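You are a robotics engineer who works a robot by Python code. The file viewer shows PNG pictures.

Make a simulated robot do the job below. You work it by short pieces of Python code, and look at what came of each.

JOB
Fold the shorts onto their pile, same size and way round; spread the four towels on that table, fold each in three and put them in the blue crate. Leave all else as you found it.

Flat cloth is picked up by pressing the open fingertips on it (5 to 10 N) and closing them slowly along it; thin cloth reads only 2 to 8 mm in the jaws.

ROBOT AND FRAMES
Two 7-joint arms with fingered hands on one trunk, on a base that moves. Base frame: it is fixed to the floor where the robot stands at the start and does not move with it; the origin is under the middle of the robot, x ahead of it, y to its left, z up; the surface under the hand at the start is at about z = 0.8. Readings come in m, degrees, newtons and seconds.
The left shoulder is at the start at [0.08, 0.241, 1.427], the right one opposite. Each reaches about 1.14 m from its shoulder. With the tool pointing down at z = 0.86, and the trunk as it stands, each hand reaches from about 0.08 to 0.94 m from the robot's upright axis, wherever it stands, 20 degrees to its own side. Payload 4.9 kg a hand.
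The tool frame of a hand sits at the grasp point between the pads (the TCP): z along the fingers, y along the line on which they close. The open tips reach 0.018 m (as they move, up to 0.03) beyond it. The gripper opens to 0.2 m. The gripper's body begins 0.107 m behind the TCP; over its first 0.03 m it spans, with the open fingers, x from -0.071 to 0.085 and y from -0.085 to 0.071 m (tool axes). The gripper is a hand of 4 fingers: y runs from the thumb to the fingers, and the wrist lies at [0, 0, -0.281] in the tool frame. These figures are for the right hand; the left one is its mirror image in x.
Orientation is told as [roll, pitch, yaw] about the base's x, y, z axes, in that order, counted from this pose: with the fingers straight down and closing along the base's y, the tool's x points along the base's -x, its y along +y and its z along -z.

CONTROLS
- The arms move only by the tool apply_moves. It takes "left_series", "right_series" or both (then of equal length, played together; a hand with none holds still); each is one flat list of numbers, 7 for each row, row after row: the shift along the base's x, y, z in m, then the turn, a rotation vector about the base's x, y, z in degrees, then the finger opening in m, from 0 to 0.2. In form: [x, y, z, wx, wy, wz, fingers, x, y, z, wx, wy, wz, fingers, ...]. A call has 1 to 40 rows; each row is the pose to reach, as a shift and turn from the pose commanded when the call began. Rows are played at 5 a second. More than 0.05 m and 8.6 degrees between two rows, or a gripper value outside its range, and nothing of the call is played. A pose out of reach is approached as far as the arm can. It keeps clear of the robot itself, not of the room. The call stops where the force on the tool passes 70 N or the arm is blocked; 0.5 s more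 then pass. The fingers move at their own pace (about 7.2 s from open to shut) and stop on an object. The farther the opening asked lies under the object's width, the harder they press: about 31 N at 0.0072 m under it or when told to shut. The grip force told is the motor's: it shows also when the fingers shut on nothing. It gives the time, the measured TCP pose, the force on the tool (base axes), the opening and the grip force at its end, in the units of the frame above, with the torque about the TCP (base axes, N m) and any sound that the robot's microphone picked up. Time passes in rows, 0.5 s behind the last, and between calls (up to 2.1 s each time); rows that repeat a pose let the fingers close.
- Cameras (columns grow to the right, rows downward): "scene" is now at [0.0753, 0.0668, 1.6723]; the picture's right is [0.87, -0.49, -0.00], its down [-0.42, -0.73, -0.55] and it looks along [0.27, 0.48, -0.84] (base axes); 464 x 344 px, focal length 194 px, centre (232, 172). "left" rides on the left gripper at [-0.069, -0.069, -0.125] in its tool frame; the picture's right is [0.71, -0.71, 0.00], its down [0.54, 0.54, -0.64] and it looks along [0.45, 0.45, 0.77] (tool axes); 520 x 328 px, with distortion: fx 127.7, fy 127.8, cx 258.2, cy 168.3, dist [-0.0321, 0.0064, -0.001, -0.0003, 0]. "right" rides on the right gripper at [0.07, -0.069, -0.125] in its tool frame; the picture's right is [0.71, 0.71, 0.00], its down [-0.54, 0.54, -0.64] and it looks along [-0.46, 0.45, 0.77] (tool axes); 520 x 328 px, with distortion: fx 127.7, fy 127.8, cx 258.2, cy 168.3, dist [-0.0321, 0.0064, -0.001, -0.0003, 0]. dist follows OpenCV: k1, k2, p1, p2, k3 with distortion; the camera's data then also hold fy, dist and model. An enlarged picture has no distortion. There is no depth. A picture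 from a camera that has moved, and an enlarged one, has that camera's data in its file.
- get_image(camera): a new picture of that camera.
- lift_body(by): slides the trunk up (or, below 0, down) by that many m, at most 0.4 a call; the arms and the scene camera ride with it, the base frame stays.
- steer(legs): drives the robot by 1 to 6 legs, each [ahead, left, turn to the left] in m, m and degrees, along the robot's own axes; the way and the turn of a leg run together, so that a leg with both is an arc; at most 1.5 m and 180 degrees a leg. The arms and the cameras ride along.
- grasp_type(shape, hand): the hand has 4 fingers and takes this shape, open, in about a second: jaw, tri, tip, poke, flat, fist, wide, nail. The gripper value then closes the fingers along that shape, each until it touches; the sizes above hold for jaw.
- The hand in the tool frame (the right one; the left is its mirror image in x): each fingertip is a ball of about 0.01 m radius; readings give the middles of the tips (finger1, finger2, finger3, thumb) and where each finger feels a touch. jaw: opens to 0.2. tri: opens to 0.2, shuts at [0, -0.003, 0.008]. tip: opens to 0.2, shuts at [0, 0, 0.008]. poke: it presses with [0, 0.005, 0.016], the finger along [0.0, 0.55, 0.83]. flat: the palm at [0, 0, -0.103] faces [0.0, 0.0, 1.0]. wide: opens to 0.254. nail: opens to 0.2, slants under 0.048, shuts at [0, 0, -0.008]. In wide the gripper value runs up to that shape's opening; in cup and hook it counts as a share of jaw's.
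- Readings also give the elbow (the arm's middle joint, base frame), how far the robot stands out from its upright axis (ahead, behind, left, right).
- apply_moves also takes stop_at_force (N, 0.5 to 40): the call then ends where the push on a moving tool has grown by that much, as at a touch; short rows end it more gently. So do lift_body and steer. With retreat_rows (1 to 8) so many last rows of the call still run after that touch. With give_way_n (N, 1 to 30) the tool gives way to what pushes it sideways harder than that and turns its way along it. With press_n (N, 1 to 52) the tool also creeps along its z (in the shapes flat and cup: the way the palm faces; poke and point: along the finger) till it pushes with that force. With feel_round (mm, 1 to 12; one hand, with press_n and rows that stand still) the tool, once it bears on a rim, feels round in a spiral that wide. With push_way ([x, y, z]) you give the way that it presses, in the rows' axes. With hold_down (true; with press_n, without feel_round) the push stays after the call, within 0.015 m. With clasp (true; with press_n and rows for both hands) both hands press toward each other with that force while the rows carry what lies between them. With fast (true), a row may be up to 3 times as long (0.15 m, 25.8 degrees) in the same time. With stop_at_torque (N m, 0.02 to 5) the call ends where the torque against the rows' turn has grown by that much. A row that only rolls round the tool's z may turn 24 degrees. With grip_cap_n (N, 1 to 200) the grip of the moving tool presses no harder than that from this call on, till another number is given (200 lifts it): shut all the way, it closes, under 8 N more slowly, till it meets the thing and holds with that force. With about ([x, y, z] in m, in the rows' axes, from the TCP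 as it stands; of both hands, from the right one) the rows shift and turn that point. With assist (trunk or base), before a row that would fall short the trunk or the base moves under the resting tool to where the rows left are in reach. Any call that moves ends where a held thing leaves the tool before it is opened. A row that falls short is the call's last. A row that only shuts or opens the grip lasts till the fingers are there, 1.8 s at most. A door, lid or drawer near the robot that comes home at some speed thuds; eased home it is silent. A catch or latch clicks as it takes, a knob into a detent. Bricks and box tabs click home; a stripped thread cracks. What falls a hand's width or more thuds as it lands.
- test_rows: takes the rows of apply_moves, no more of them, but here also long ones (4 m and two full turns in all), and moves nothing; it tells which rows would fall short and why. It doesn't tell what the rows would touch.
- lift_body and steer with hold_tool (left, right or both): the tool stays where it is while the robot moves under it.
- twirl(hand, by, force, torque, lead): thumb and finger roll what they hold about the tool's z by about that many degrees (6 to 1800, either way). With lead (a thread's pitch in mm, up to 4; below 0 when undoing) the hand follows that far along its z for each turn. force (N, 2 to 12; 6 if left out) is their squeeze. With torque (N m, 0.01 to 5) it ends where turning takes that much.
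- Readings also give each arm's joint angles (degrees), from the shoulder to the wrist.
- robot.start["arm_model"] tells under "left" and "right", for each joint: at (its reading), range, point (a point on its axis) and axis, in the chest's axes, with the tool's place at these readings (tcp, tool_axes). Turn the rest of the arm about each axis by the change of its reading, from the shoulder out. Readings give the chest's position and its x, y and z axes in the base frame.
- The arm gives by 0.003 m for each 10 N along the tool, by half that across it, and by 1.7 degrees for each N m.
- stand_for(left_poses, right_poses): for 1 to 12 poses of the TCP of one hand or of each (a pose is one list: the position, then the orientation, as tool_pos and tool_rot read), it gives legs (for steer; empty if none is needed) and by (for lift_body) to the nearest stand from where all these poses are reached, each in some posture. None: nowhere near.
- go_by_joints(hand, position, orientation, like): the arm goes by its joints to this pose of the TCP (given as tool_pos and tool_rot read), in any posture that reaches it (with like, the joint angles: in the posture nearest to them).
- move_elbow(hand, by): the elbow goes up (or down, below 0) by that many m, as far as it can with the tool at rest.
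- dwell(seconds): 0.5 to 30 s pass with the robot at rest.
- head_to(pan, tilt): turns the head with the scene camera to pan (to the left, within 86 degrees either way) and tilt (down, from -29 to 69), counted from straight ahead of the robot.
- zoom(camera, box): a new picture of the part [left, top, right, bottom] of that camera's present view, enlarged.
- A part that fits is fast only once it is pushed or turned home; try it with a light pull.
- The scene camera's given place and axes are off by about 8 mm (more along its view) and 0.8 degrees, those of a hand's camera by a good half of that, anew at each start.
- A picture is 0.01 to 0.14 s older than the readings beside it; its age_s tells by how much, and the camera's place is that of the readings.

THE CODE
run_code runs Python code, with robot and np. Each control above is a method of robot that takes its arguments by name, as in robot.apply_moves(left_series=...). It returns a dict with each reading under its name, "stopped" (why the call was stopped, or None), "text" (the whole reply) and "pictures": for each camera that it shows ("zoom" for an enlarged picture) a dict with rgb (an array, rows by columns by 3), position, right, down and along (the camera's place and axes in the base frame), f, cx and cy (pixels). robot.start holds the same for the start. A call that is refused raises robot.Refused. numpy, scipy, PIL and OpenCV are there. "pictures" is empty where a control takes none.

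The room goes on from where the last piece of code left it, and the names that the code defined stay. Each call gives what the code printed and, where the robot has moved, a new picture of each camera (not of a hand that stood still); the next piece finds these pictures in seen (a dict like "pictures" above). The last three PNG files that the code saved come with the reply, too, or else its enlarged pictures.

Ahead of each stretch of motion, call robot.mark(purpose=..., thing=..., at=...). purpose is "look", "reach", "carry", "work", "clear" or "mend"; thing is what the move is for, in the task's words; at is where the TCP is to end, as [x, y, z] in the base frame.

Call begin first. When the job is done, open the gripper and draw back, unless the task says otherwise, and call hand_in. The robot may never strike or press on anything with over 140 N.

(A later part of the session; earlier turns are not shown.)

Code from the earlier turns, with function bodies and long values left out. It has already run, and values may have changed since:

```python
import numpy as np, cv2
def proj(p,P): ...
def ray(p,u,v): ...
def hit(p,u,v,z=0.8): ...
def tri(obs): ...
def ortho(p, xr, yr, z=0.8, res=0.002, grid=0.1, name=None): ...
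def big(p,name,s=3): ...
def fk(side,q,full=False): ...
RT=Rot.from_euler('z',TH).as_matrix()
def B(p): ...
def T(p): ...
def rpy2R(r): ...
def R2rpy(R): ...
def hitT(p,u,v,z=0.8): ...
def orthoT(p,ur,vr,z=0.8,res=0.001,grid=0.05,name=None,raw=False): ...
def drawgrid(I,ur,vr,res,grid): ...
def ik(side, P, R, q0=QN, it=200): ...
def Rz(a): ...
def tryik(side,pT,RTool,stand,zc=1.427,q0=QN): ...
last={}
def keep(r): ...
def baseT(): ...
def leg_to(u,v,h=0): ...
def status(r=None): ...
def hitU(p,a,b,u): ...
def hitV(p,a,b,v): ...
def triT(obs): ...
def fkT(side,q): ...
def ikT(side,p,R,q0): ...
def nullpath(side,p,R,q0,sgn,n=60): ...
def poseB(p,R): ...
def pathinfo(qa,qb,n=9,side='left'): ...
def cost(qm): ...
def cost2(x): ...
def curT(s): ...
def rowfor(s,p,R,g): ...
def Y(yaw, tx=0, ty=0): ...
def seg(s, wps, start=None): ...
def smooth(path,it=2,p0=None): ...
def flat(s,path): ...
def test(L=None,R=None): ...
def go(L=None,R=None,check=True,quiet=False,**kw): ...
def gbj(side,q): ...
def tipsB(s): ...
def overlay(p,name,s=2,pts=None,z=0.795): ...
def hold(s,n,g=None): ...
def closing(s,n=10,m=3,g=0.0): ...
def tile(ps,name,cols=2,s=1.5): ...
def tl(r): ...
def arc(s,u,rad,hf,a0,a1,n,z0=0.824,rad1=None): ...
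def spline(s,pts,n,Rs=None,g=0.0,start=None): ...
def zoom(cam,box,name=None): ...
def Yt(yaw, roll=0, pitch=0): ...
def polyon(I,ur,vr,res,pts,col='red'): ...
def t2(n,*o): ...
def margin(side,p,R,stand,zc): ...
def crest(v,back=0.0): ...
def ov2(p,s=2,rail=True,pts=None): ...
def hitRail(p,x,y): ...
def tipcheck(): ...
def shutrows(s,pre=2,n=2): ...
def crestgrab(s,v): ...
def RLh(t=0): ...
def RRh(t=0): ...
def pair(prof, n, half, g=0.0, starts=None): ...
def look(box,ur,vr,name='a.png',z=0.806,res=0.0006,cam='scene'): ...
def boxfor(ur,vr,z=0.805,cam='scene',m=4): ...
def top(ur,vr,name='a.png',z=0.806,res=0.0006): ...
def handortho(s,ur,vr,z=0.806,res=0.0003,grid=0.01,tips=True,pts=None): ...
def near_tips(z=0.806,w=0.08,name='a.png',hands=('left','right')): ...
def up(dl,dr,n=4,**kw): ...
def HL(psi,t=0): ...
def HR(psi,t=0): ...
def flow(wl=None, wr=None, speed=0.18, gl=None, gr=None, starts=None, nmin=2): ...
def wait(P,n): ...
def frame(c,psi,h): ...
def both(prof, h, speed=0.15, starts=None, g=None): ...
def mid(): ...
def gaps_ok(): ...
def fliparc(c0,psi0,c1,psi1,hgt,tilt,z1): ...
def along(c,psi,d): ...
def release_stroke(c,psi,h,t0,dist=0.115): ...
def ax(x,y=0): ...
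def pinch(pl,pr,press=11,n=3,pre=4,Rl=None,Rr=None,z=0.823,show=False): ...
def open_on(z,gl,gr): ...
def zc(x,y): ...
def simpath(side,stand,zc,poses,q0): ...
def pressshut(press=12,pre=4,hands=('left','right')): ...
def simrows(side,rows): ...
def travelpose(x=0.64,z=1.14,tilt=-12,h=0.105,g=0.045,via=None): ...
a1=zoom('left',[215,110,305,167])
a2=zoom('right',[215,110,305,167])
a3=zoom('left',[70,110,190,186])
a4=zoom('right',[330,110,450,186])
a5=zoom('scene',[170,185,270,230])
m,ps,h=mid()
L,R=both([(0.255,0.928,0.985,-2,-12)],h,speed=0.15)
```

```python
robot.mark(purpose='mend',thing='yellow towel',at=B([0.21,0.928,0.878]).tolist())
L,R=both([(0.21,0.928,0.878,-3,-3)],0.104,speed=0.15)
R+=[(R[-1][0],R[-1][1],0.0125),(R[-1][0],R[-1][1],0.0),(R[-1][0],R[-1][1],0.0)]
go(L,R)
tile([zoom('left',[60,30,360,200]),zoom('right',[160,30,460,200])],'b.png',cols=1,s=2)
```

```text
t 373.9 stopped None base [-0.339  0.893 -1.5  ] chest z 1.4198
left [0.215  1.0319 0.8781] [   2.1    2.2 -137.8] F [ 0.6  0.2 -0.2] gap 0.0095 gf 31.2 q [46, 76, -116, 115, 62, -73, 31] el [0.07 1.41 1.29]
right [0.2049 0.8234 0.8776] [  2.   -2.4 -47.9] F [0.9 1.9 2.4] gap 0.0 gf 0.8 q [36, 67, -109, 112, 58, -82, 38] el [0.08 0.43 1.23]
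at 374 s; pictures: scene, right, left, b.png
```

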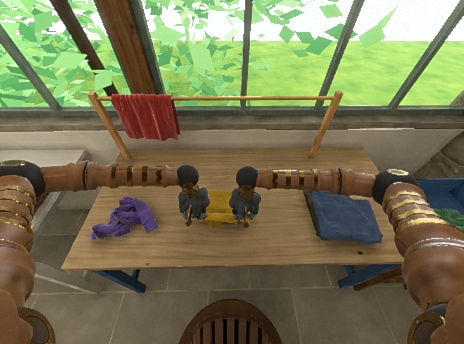

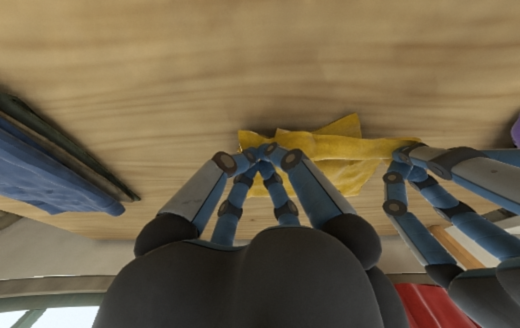

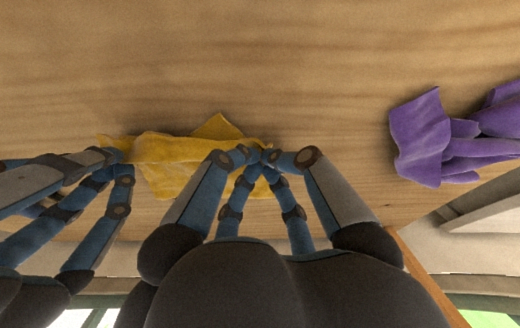

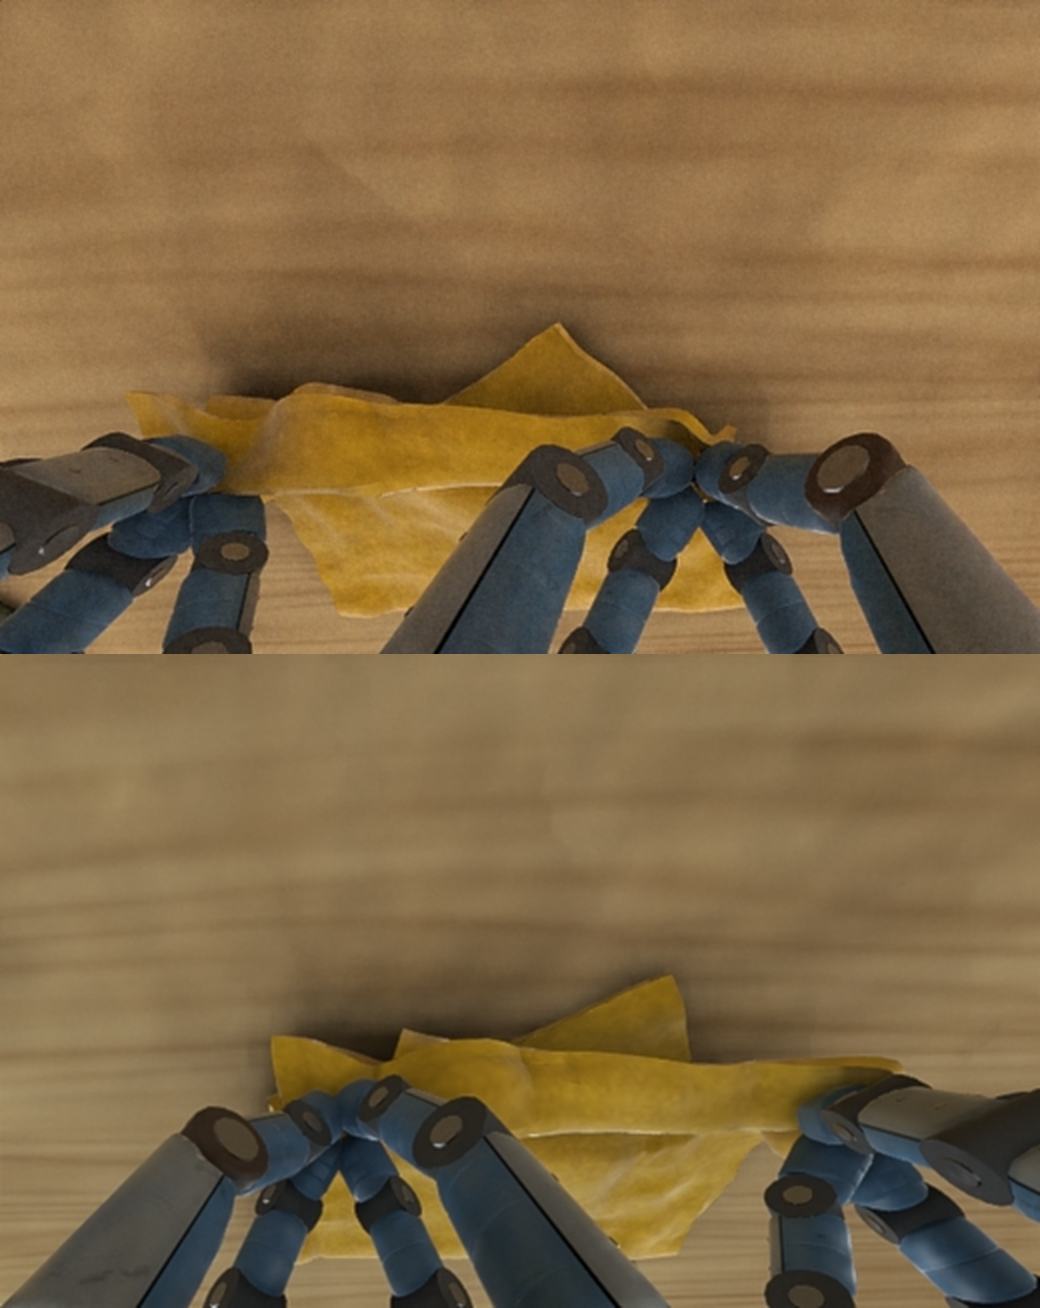

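```python
a1=zoom('left',[80,105,200,181]); a2=zoom('right',[215,105,335,181]); a5=zoom('scene',[185,185,275,240])
tile([a1,a2],'a.png',cols=1,s=2); big(a5,'b.png',3)
```

```text
at 374 s; pictures: a.png, b.png
```

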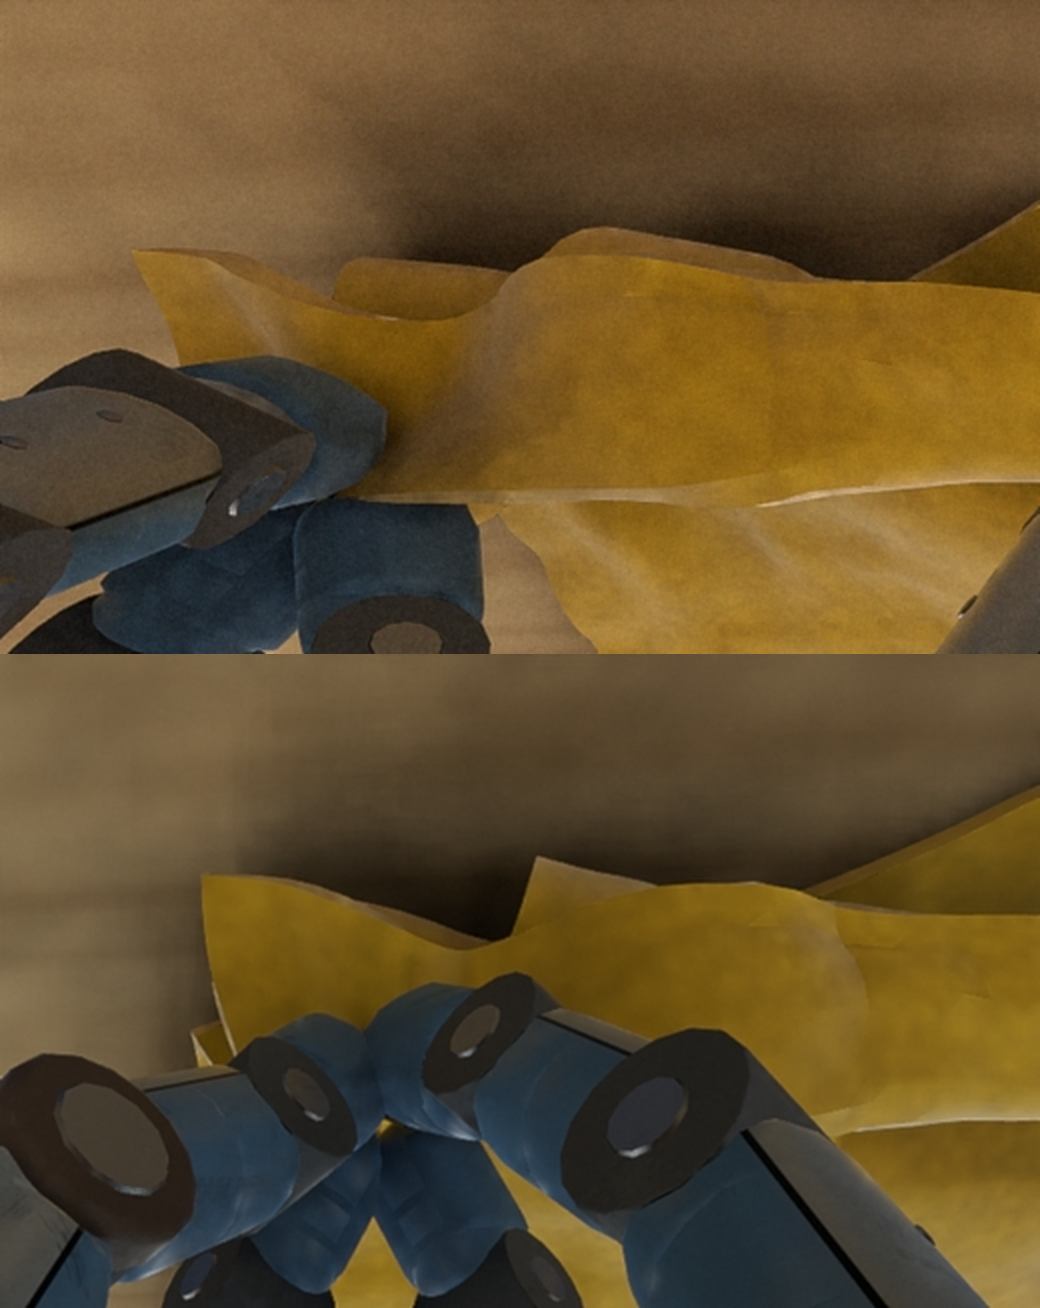

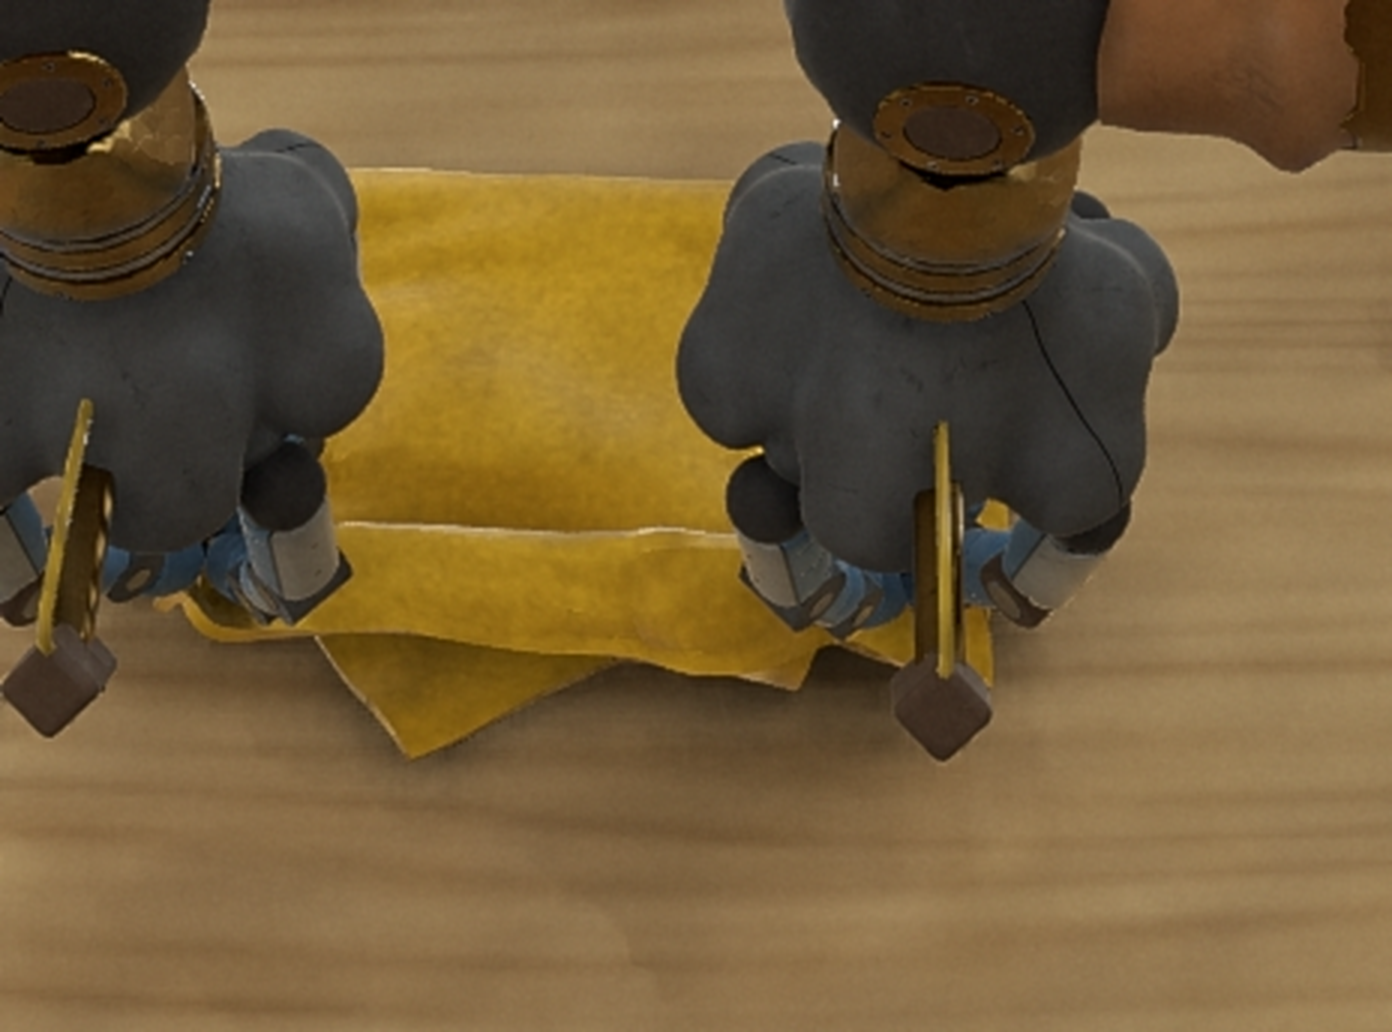

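```python
print('top corner',triT([(a1,132/2,250/2),(a2,202/2,(874-654)/2)]))
print('low corner',triT([(a1,352/2,258/2),(a2,538/2,(857-654)/2)]),triT([(a1,600/2,228/2),(a2,538/2,(857-654)/2)]),triT([(a5,798/3,690/3),(a2,538/2,(857-654)/2)]))
print('low side',[hitT(a2,195/2,(1030-654)/2,z=zz).round(3) for zz in(0.81,0.83)])
print('low left corner',hitT(a5,412/3,758/3,z=0.808).round(3),'fold',hitT(a5,550/3,175/3,z=0.815).round(3))
print([T(t).round(3) for t in tipsB('right')])
```

```text
top corner (array([0.1833, 0.7963, 0.8307]), array([0.0025, 0.0025]))
low corner (array([0.1785, 0.85  , 0.844 ]), array([0.0042, 0.0042])) (array([0.1948, 0.8548, 0.806 ]), array([0.0023, 0.0023])) (array([0.1926, 0.857 , 0.7922]), array([0.0058, 0.0058]))
low side [array([0.225, 0.785, 0.81 ]), array([0.211, 0.79 , 0.83 ])]
low left corner [0.16  0.976 0.808] fold [0.367 0.937 0.815]
[array([0.194, 0.833, 0.866]), array([0.217, 0.832, 0.866]), array([0.214, 0.817, 0.869]), array([0.198, 0.818, 0.868])]
at 374 s; pictures: none, as the robot has not moved
```

```python
k1=zoom('left',[20,120,150,202]); k2=zoom('right',[190,120,320,202])
tile([k1,k2],'a.png',cols=1,s=2)
```

```text
at 374 s; pictures: a.png
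```

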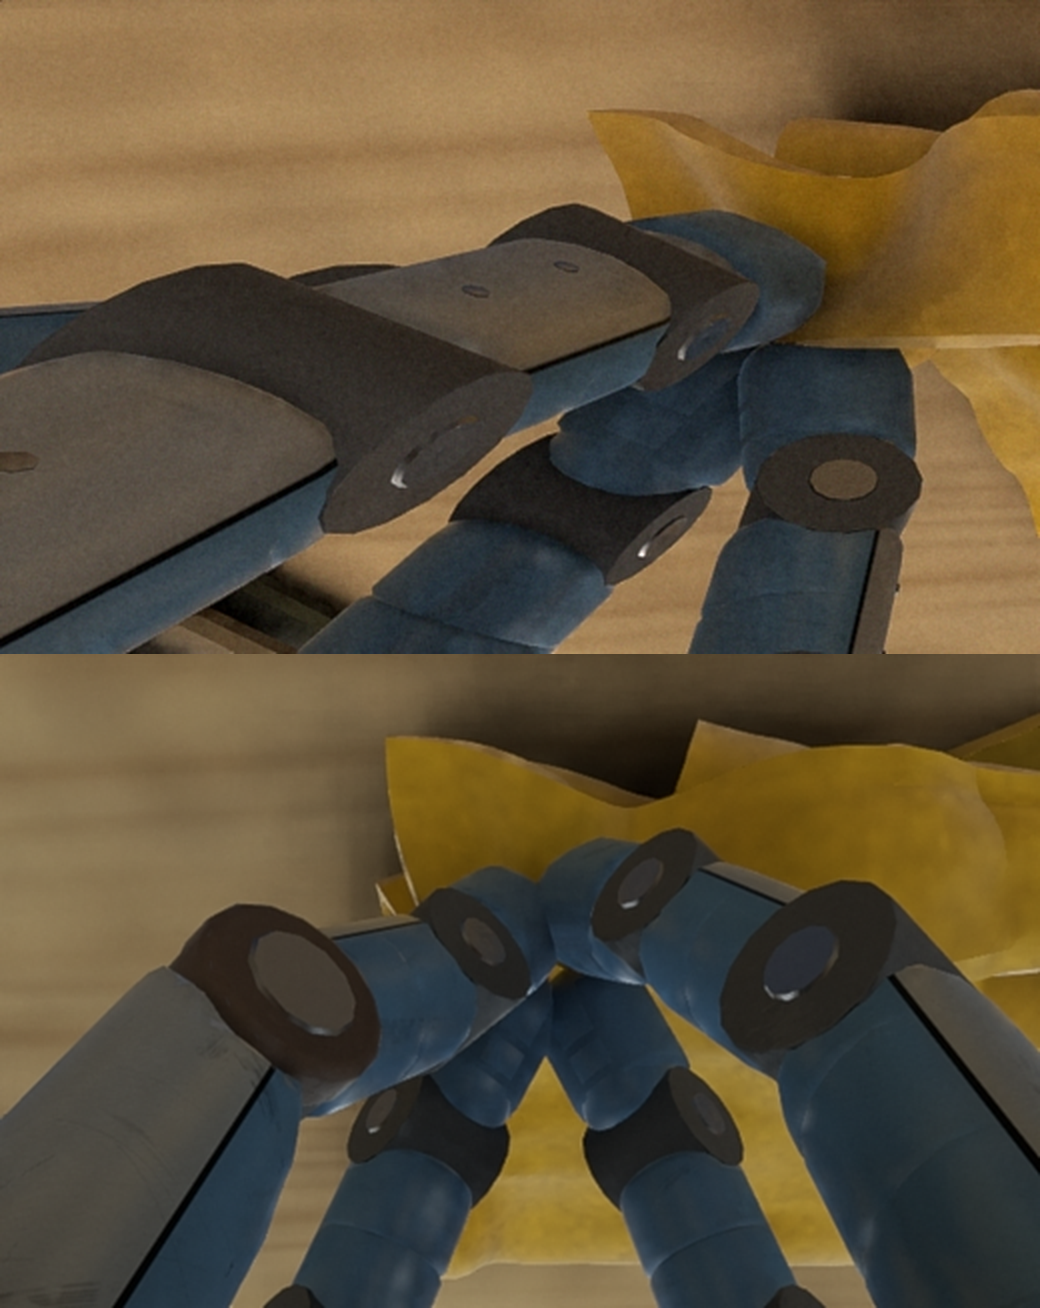

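```python
def cross_uz(ph,x,y,ps_,xs,ys,du=0.013):
    o1=T(ph['position']); d1=RT.T@ray(ph,x,y); o2=T(ps_['position'])+[du,0,0]; d2=RT.T@ray(ps_,xs,ys)
    t=np.linalg.solve(np.c_[d1[[0,2]],-d2[[0,2]]],(o2-o1)[[0,2]]); return (o1+t[0]*d1).round(4),(o2+t[1]*d2).round(4)
print('ridge',cross_uz(k2,1000/2,(975-654)/2,a5,700/3,532/3))
print('edge',cross_uz(k2,900/2,(744-654)/2,a5,700/3,676/3))
print('corner',cross_uz(k2,387/2,(738-654)/2,a5,993/3,685/3))
print('notch',cross_uz(k2,640/2,(803-654)/2,a5,830/3,645/3))
print('low corner',cross_uz(k2,700/2,(720-654)/2,a5,798/3,690/3))
```

```text
ridge (array([0.2239, 0.9077, 0.8507]), array([0.2239, 0.8877, 0.8507]))
edge (array([0.1879, 0.8882, 0.828 ]), array([0.1879, 0.8885, 0.828 ]))
corner (array([0.1961, 0.7905, 0.7996]), array([0.1961, 0.7974, 0.7996]))
notch (array([0.1946, 0.8413, 0.8331]), array([0.1946, 0.8491, 0.8331]))
low corner (array([0.2056, 0.8586, 0.7784]), array([0.2056, 0.8573, 0.7784]))
at 374 s; pictures: none, as the robot has not moved
```

```python
robot.mark(purpose='mend',thing='yellow towel',at=B([0.216,0.824,0.843]).tolist())
R=seg('right',[(1,(0.21,0.824,0.882),HR(-3,0),0.05),(1,(0.215,0.824,0.875),None,0.05),(2,(0.216,0.824,0.843),None,0.05)])
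go(None,R,grip_cap_n=200)
tile([zoom('left',[80,105,200,181]),zoom('right',[200,105,320,181])],'a.png',cols=1,s=2)
```

```text
t 375.1 stopped None base [-0.339  0.893 -1.5  ] chest z 1.4207
left [0.2151 1.032  0.878 ] [   2.1    2.2 -137.8] F [ 0.4  0.  -0.3] gap 0.0095 gf 31.0 q [46, 76, -116, 115, 62, -73, 31] el [0.07 1.41 1.3 ]
right [0.2152 0.8241 0.843 ] [  0.    0.  -48.4] F [1.2 2.5 0.8] gap 0.049 gf 0.1 q [35, 65, -109, 105, 60, -80, 34] el [0.08 0.44 1.22]
at 375 s; pictures: scene, right, a.png
```

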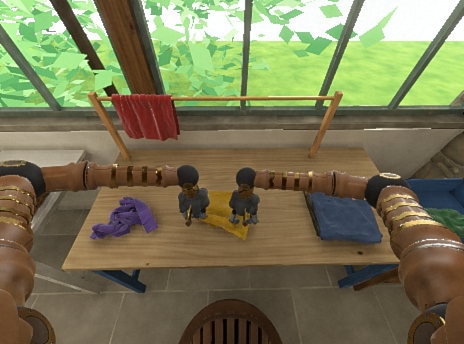

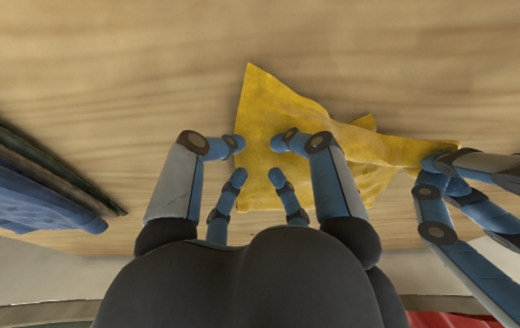

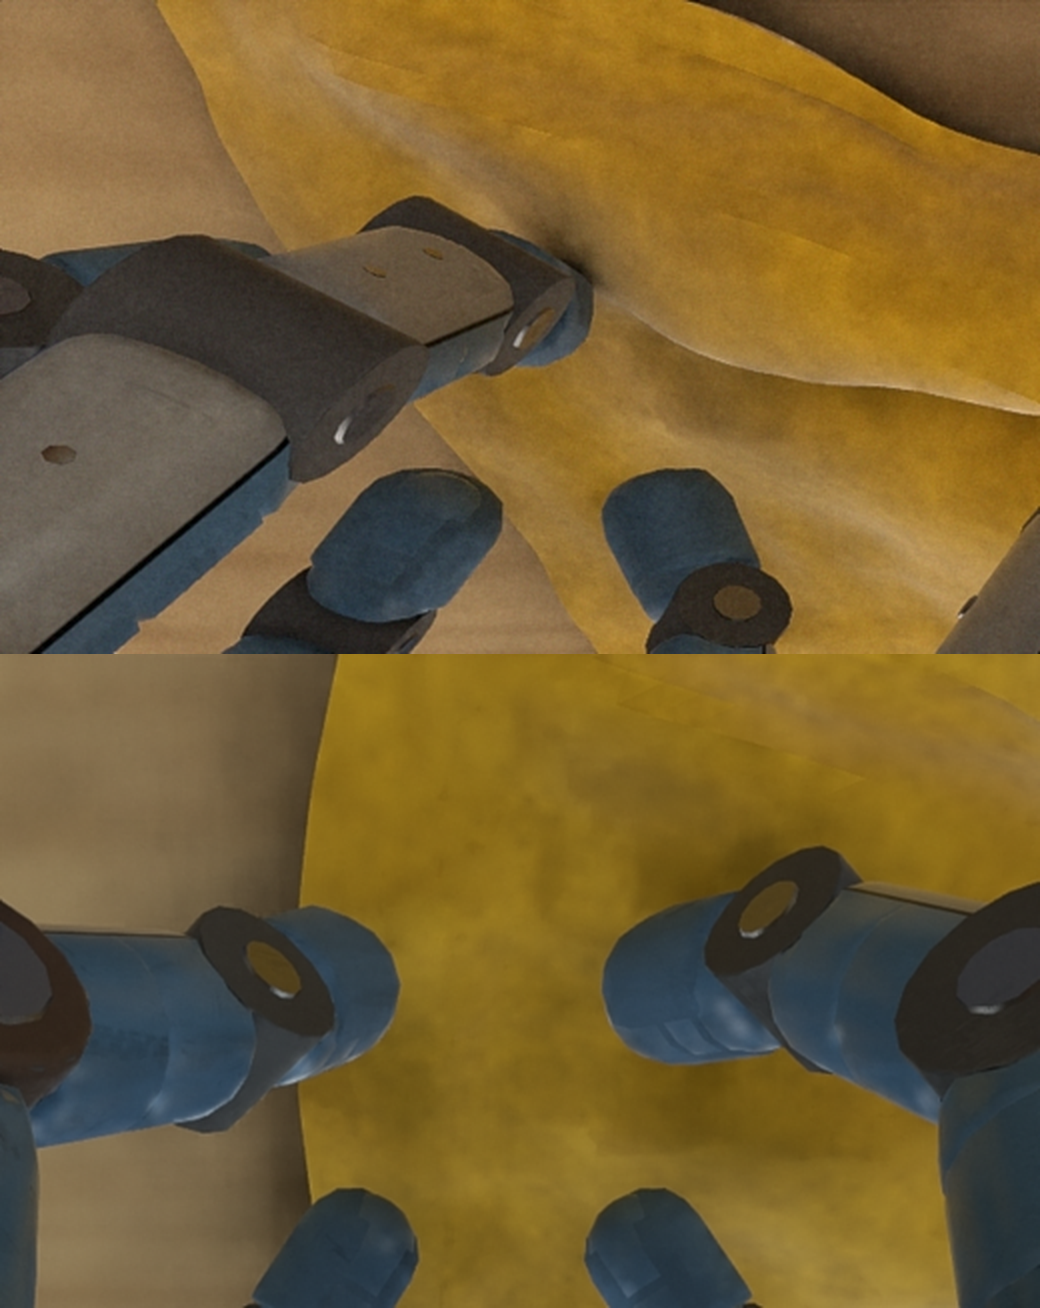

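```python
I=handortho('right',(0.08,0.26),(0.74,0.96),z=0.808,res=0.0003,grid=0.02); I.save('a.png')
top((0.05,0.45),(0.7,1.15),'c.png')
```

```text
at 375 s; pictures: a.png, c.png
```

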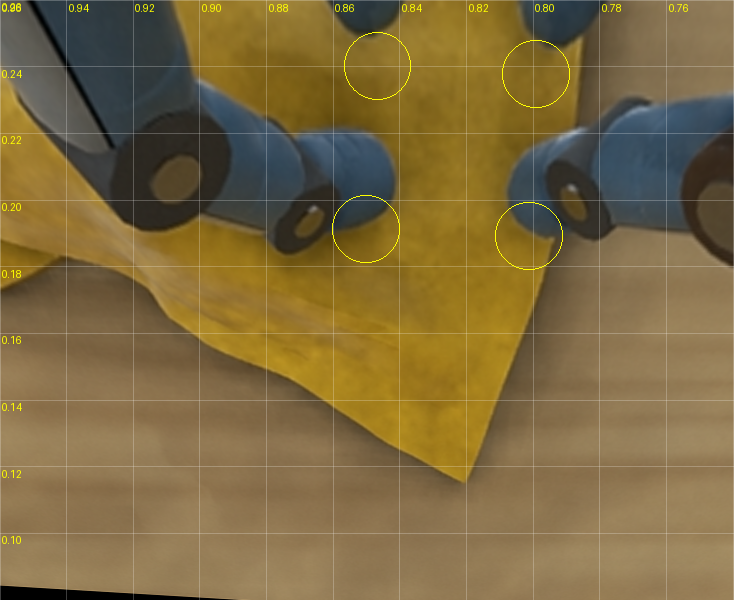

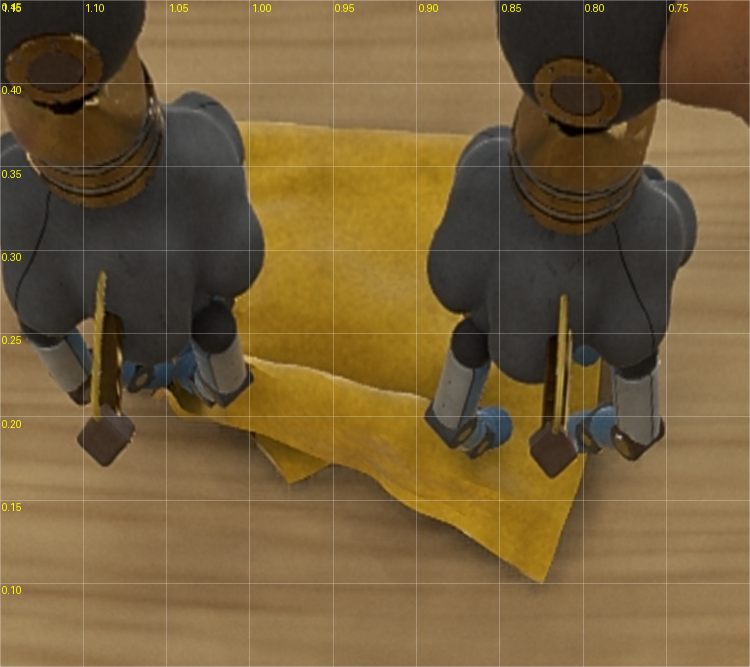

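```python
robot.mark(purpose='mend',thing='yellow towel',at=B([0.152,0.8335,0.823]).tolist())
R=seg('right',[(1,(0.212,0.824,0.862),None,0.05)])
_,R2=flow(None,[((0.18,0.829,0.868),HR(-15)),((0.152,0.8335,0.848),HR(-25))],speed=0.15,gr=0.037,starts=(None,R))
go(None,R2)
near_tips(z=0.808,w=0.06,name='a.png',hands=('right',))
```

```text
t 376.7 stopped None base [-0.339  0.893 -1.5  ] chest z 1.4206
left [0.215  1.0319 0.8781] [   2.1    2.2 -137.8] F [ 0.3 -0.  -0.3] gap 0.0095 gf 31.5 q [46, 76, -116, 115, 62, -73, 31] el [0.07 1.41 1.3 ]
right [0.1524 0.8338 0.8482] [  0.3   0.1 -69.8] F [ 0.7  0.7 -0.2] gap 0.0372 gf 0.1 q [39, 60, -110, 114, 54, -86, 61] el [0.05 0.43 1.18]
at 377 s; pictures: scene, right, a.png
```

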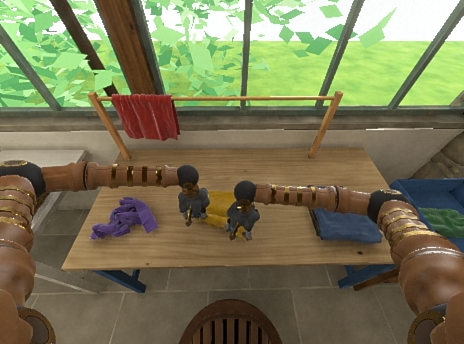

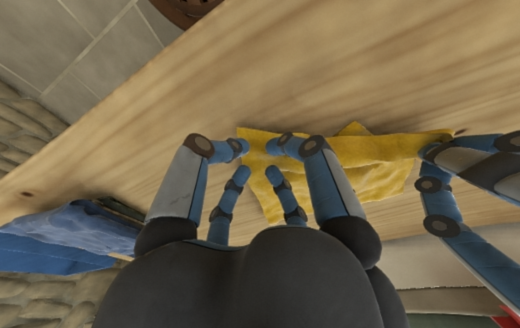

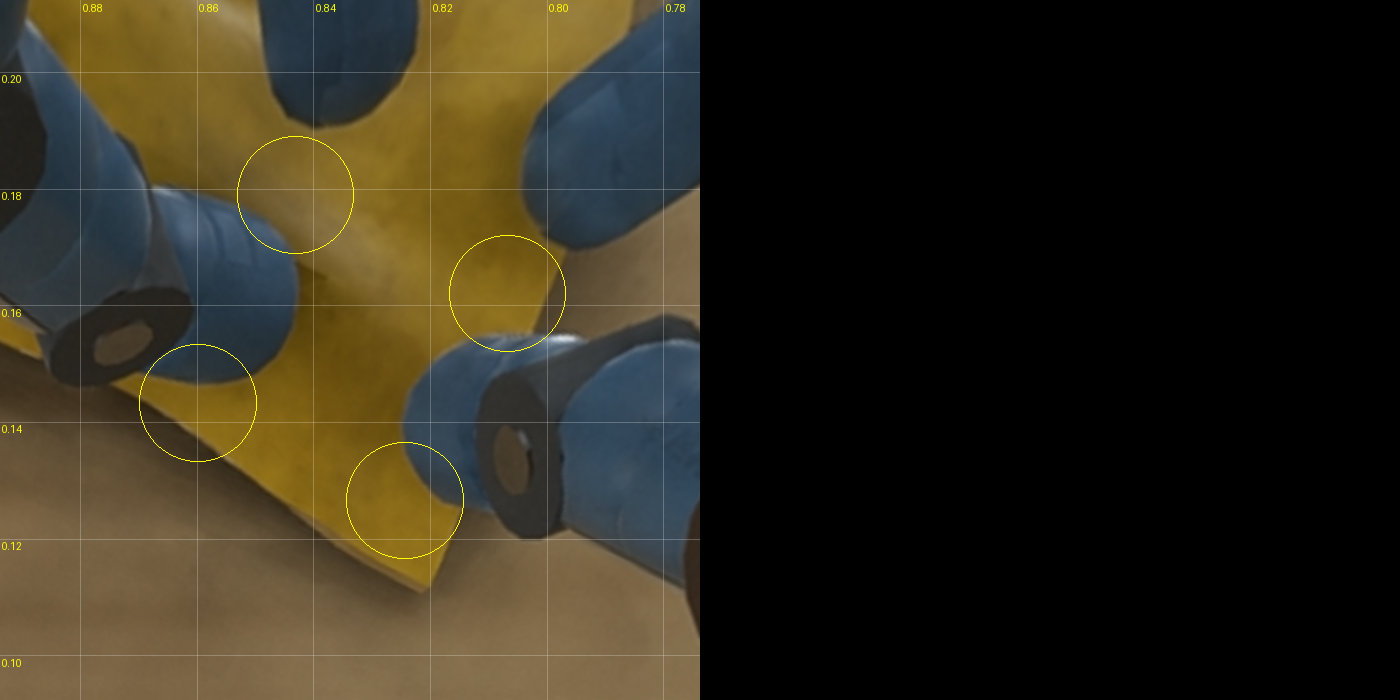

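```python
pinch(None,(0.154,0.8335),press=9,Rr=HR(-26),z=0.824,n=2,pre=3)
if last['right_finger_gap']>0.002:
    robot.mark(purpose='work',thing='yellow towel',at=B([0.55,0.92,1.315]).tolist())
    L,R=flow([((0.215,1.032,0.89),HL(-6,-3)),((0.24,1.032,0.95),HL(-6,-9))],[((0.165,0.833,0.875),HR(-20,-2)),((0.218,0.828,0.95),HR(-8,-9))],speed=0.15)
    go(L,R)
    tile([zoom('left',[60,30,360,200]),zoom('right',[160,30,460,200])],'b.png',cols=1,s=2)
```

```text
t 380.4 stopped None base [-0.339  0.893 -1.5  ] chest z 1.4206
left [0.2147 1.0319 0.8781] [   2.1    2.2 -137.8] F [-0.1 -0.7 -0.2] gap 0.0095 gf 31.2 q [46, 76, -116, 115, 62, -73, 31] el [0.07 1.41 1.3 ]
right [0.1545 0.8346 0.8246] [  0.2   0.2 -70.9] F [1.3 1.4 8.8] gap 0.007 gf 30.7 q [39, 58, -112, 112, 52, -84, 60] el [0.04 0.44 1.17]
t 382.1 stopped None base [-0.339  0.893 -1.5  ] chest z 1.421
left [0.24   1.0325 0.9495] [   6.3    6.1 -140.9] F [-2.1  1.5 -0.7] gap 0.0095 gf 30.7 q [47, 81, -111, 121, 62, -74, 30] el [0.08 1.42 1.34]
right [0.2174 0.8268 0.9466] [  5.8  -6.5 -53.2] F [ 1.8  0.3 -2.4] gap 0.0067 gf 31.1 q [36, 70, -104, 118, 57, -88, 47] el [0.09 0.43 1.26]
at 382 s; pictures: scene, right, left, b.png
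```

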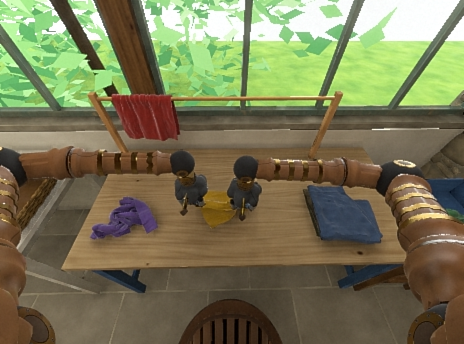

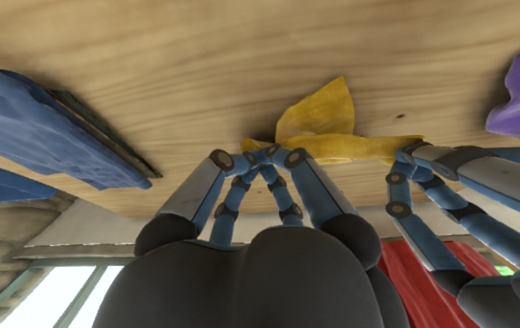

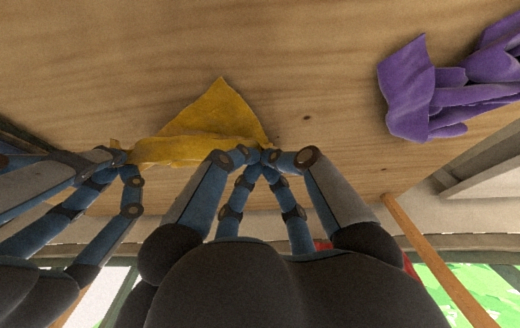

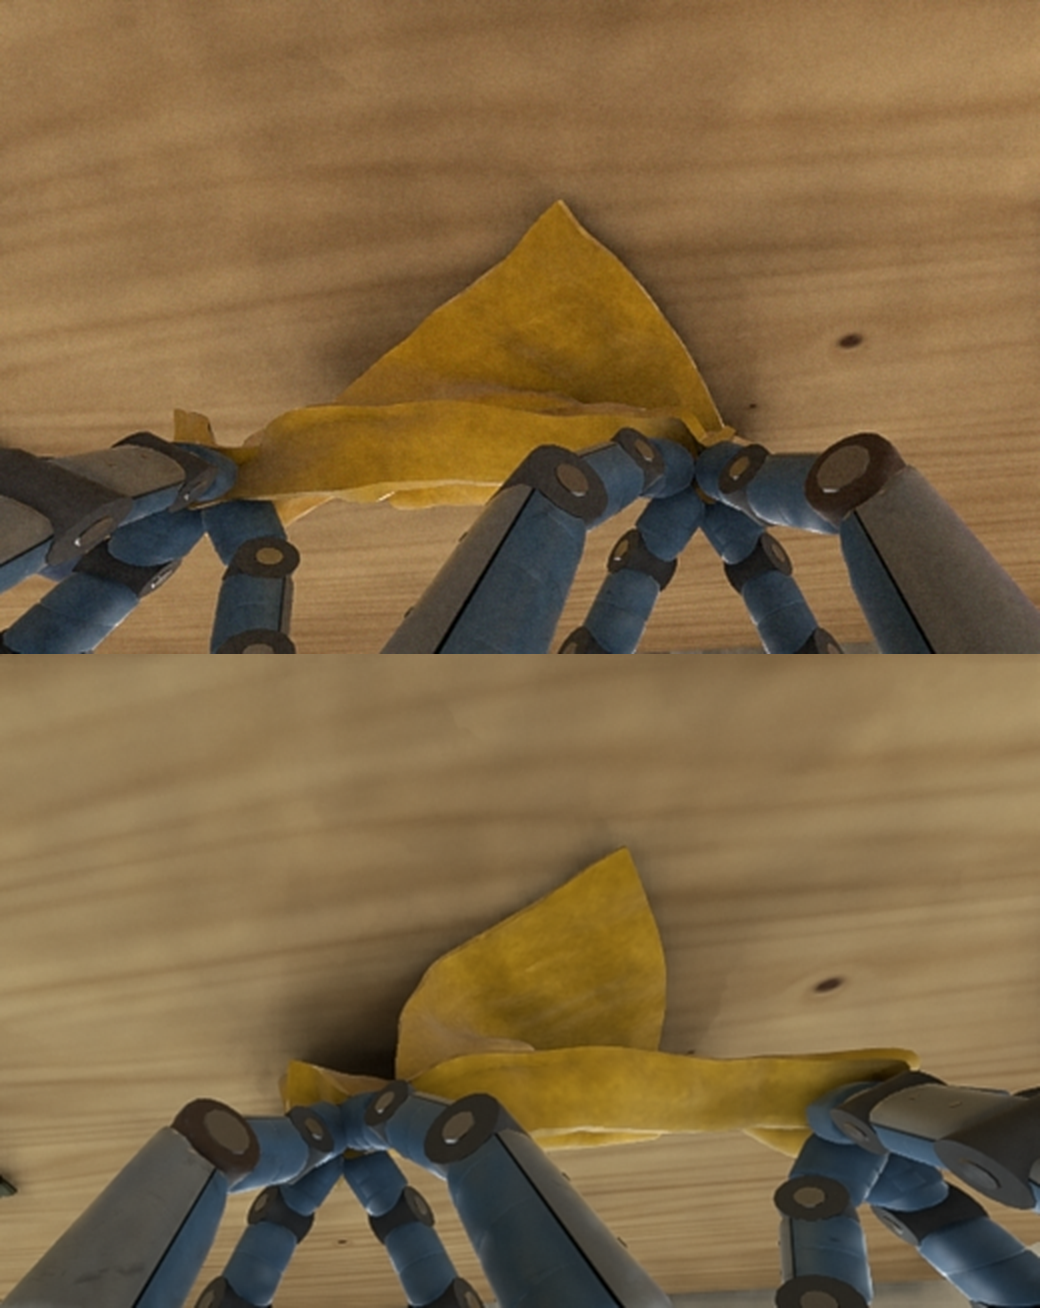

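```python
a1=zoom('left',[90,70,250,171]); a2=zoom('right',[215,70,375,171]); a5=zoom('scene',[185,180,265,235])
tile([a1,a2],'a.png',cols=1,s=2); big(a5,'b.png',3)
```

```text
at 382 s; pictures: a.png, b.png
```

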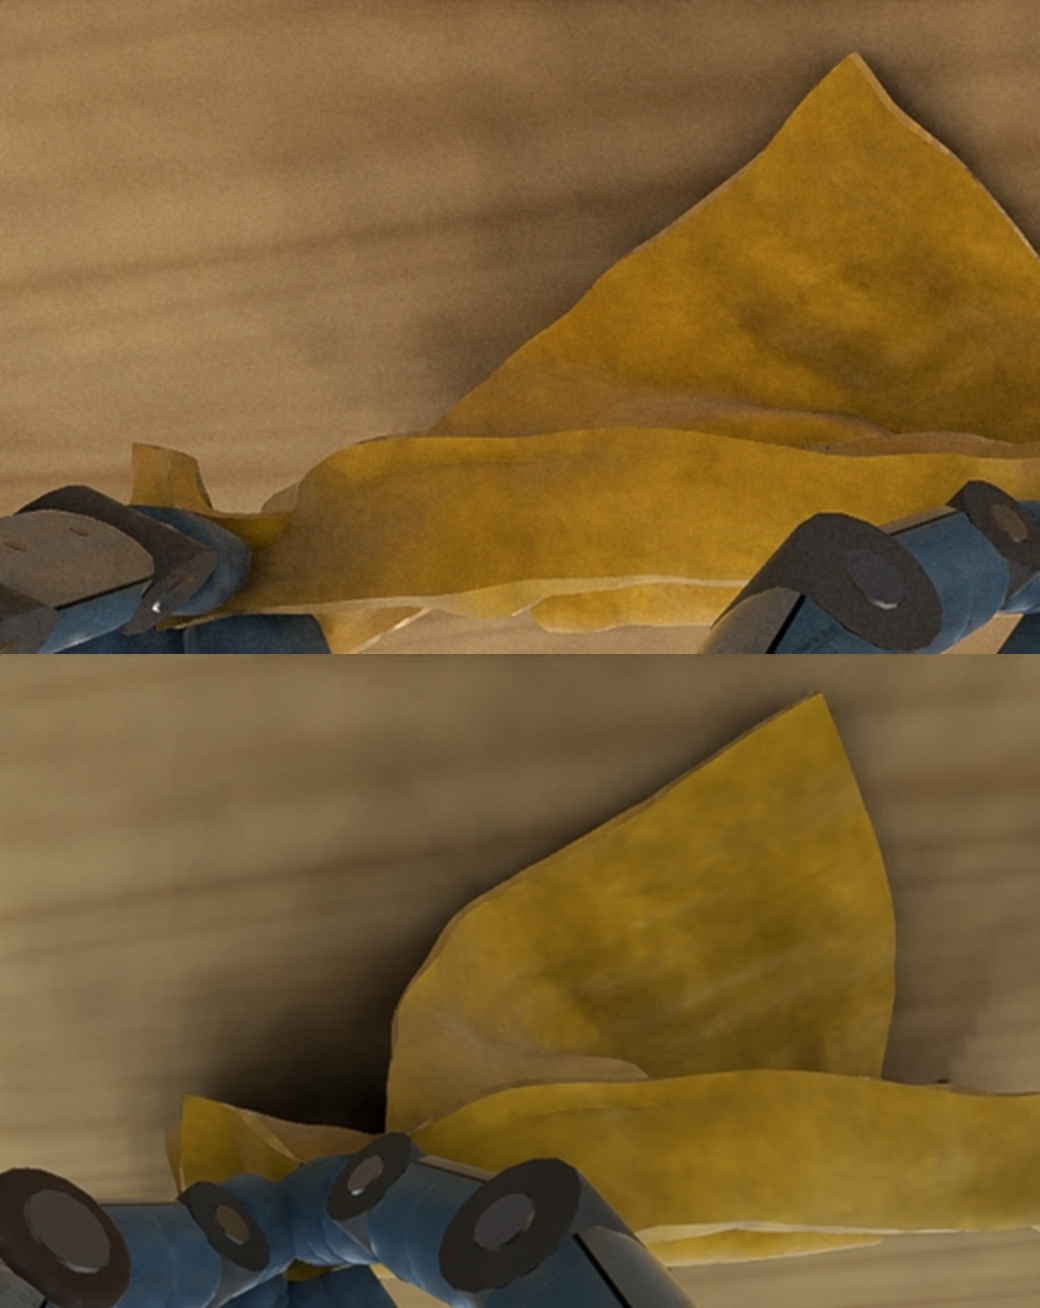

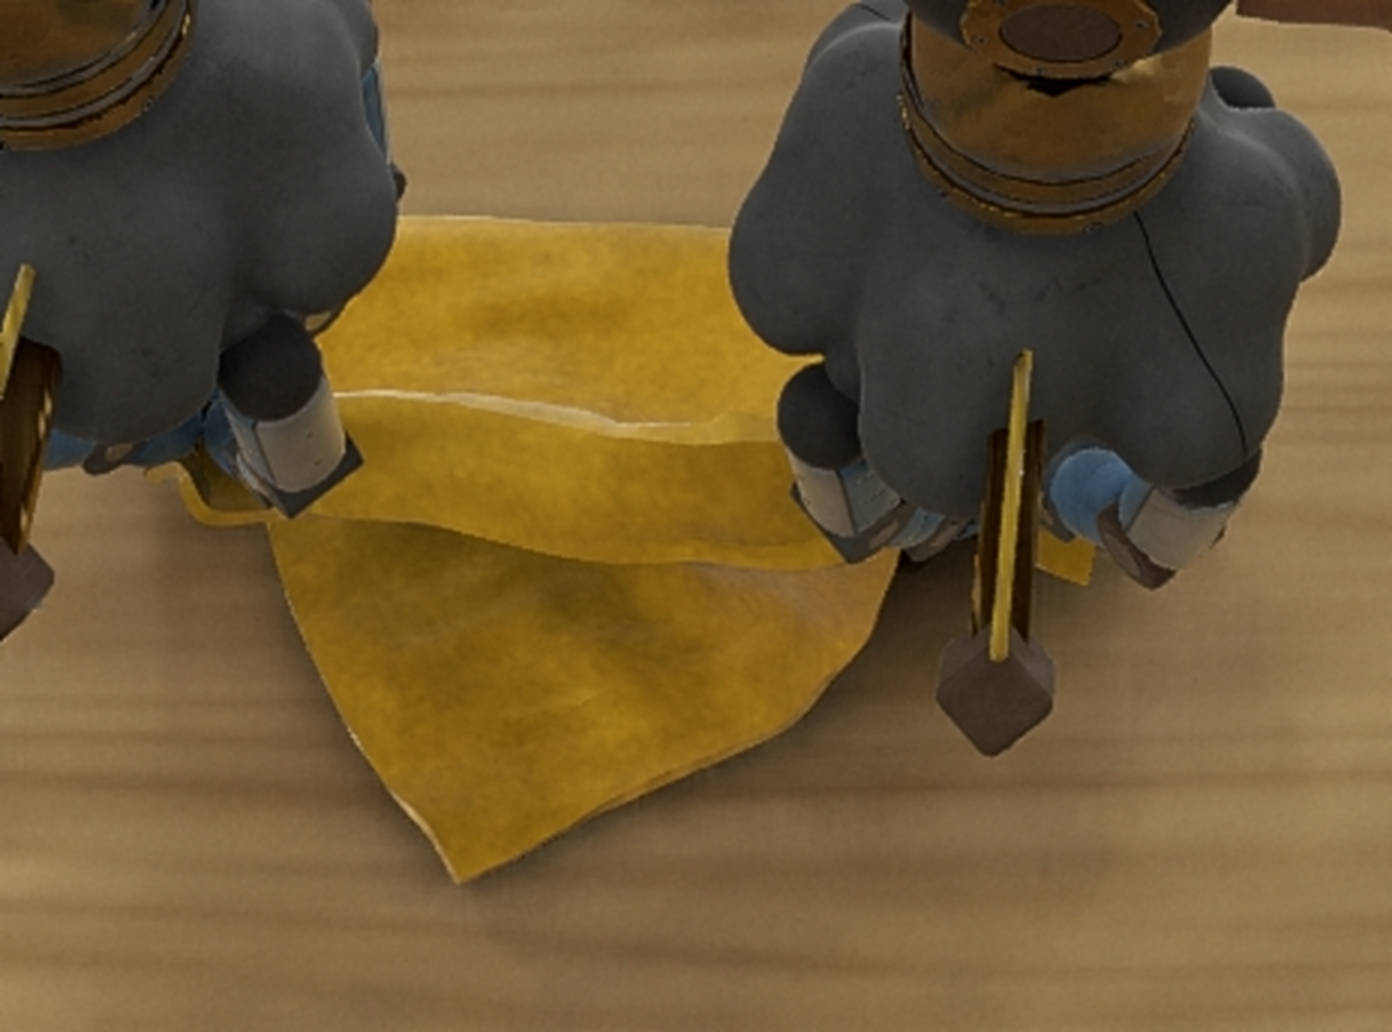

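```python
R=seg('right',[(1,curT('right')[0]+[0.002,0,0.004],None,0)])
go(None,R,grip_cap_n=1.5,quiet=True)
L,R=both([(0.29,0.928,1.05,-2,-20),(0.36,0.925,1.14,0,-32)],0.103,speed=0.2)
go(L,R)
a1=zoom('left',[60,20,330,190]); a2=zoom('right',[190,20,460,190]); a5=zoom('scene',[170,110,280,220])
tile([a1,a2],'a.png',cols=1,s=2); big(a5,'b.png',3)
```

```text
t 385.1 stopped None base [-0.339  0.893 -1.5  ] chest z 1.4205
left [0.3604 1.0276 1.1397] [  23.9   22.3 -130.4] F [-2.1  1.6 -0.6] gap 0.0095 gf 30.9 q [47, 92, -97, 125, 55, -78, 39] el [0.09 1.42 1.43]
right [0.3612 0.8222 1.1401] [ 23.7 -21.9 -49.8] F [ 2.3 -0.2  0.3] gap 0.0034 gf 1.3 q [35, 85, -92, 120, 53, -87, 39] el [0.11 0.42 1.38]
at 386 s; pictures: scene, right, left, a.png, b.png
```

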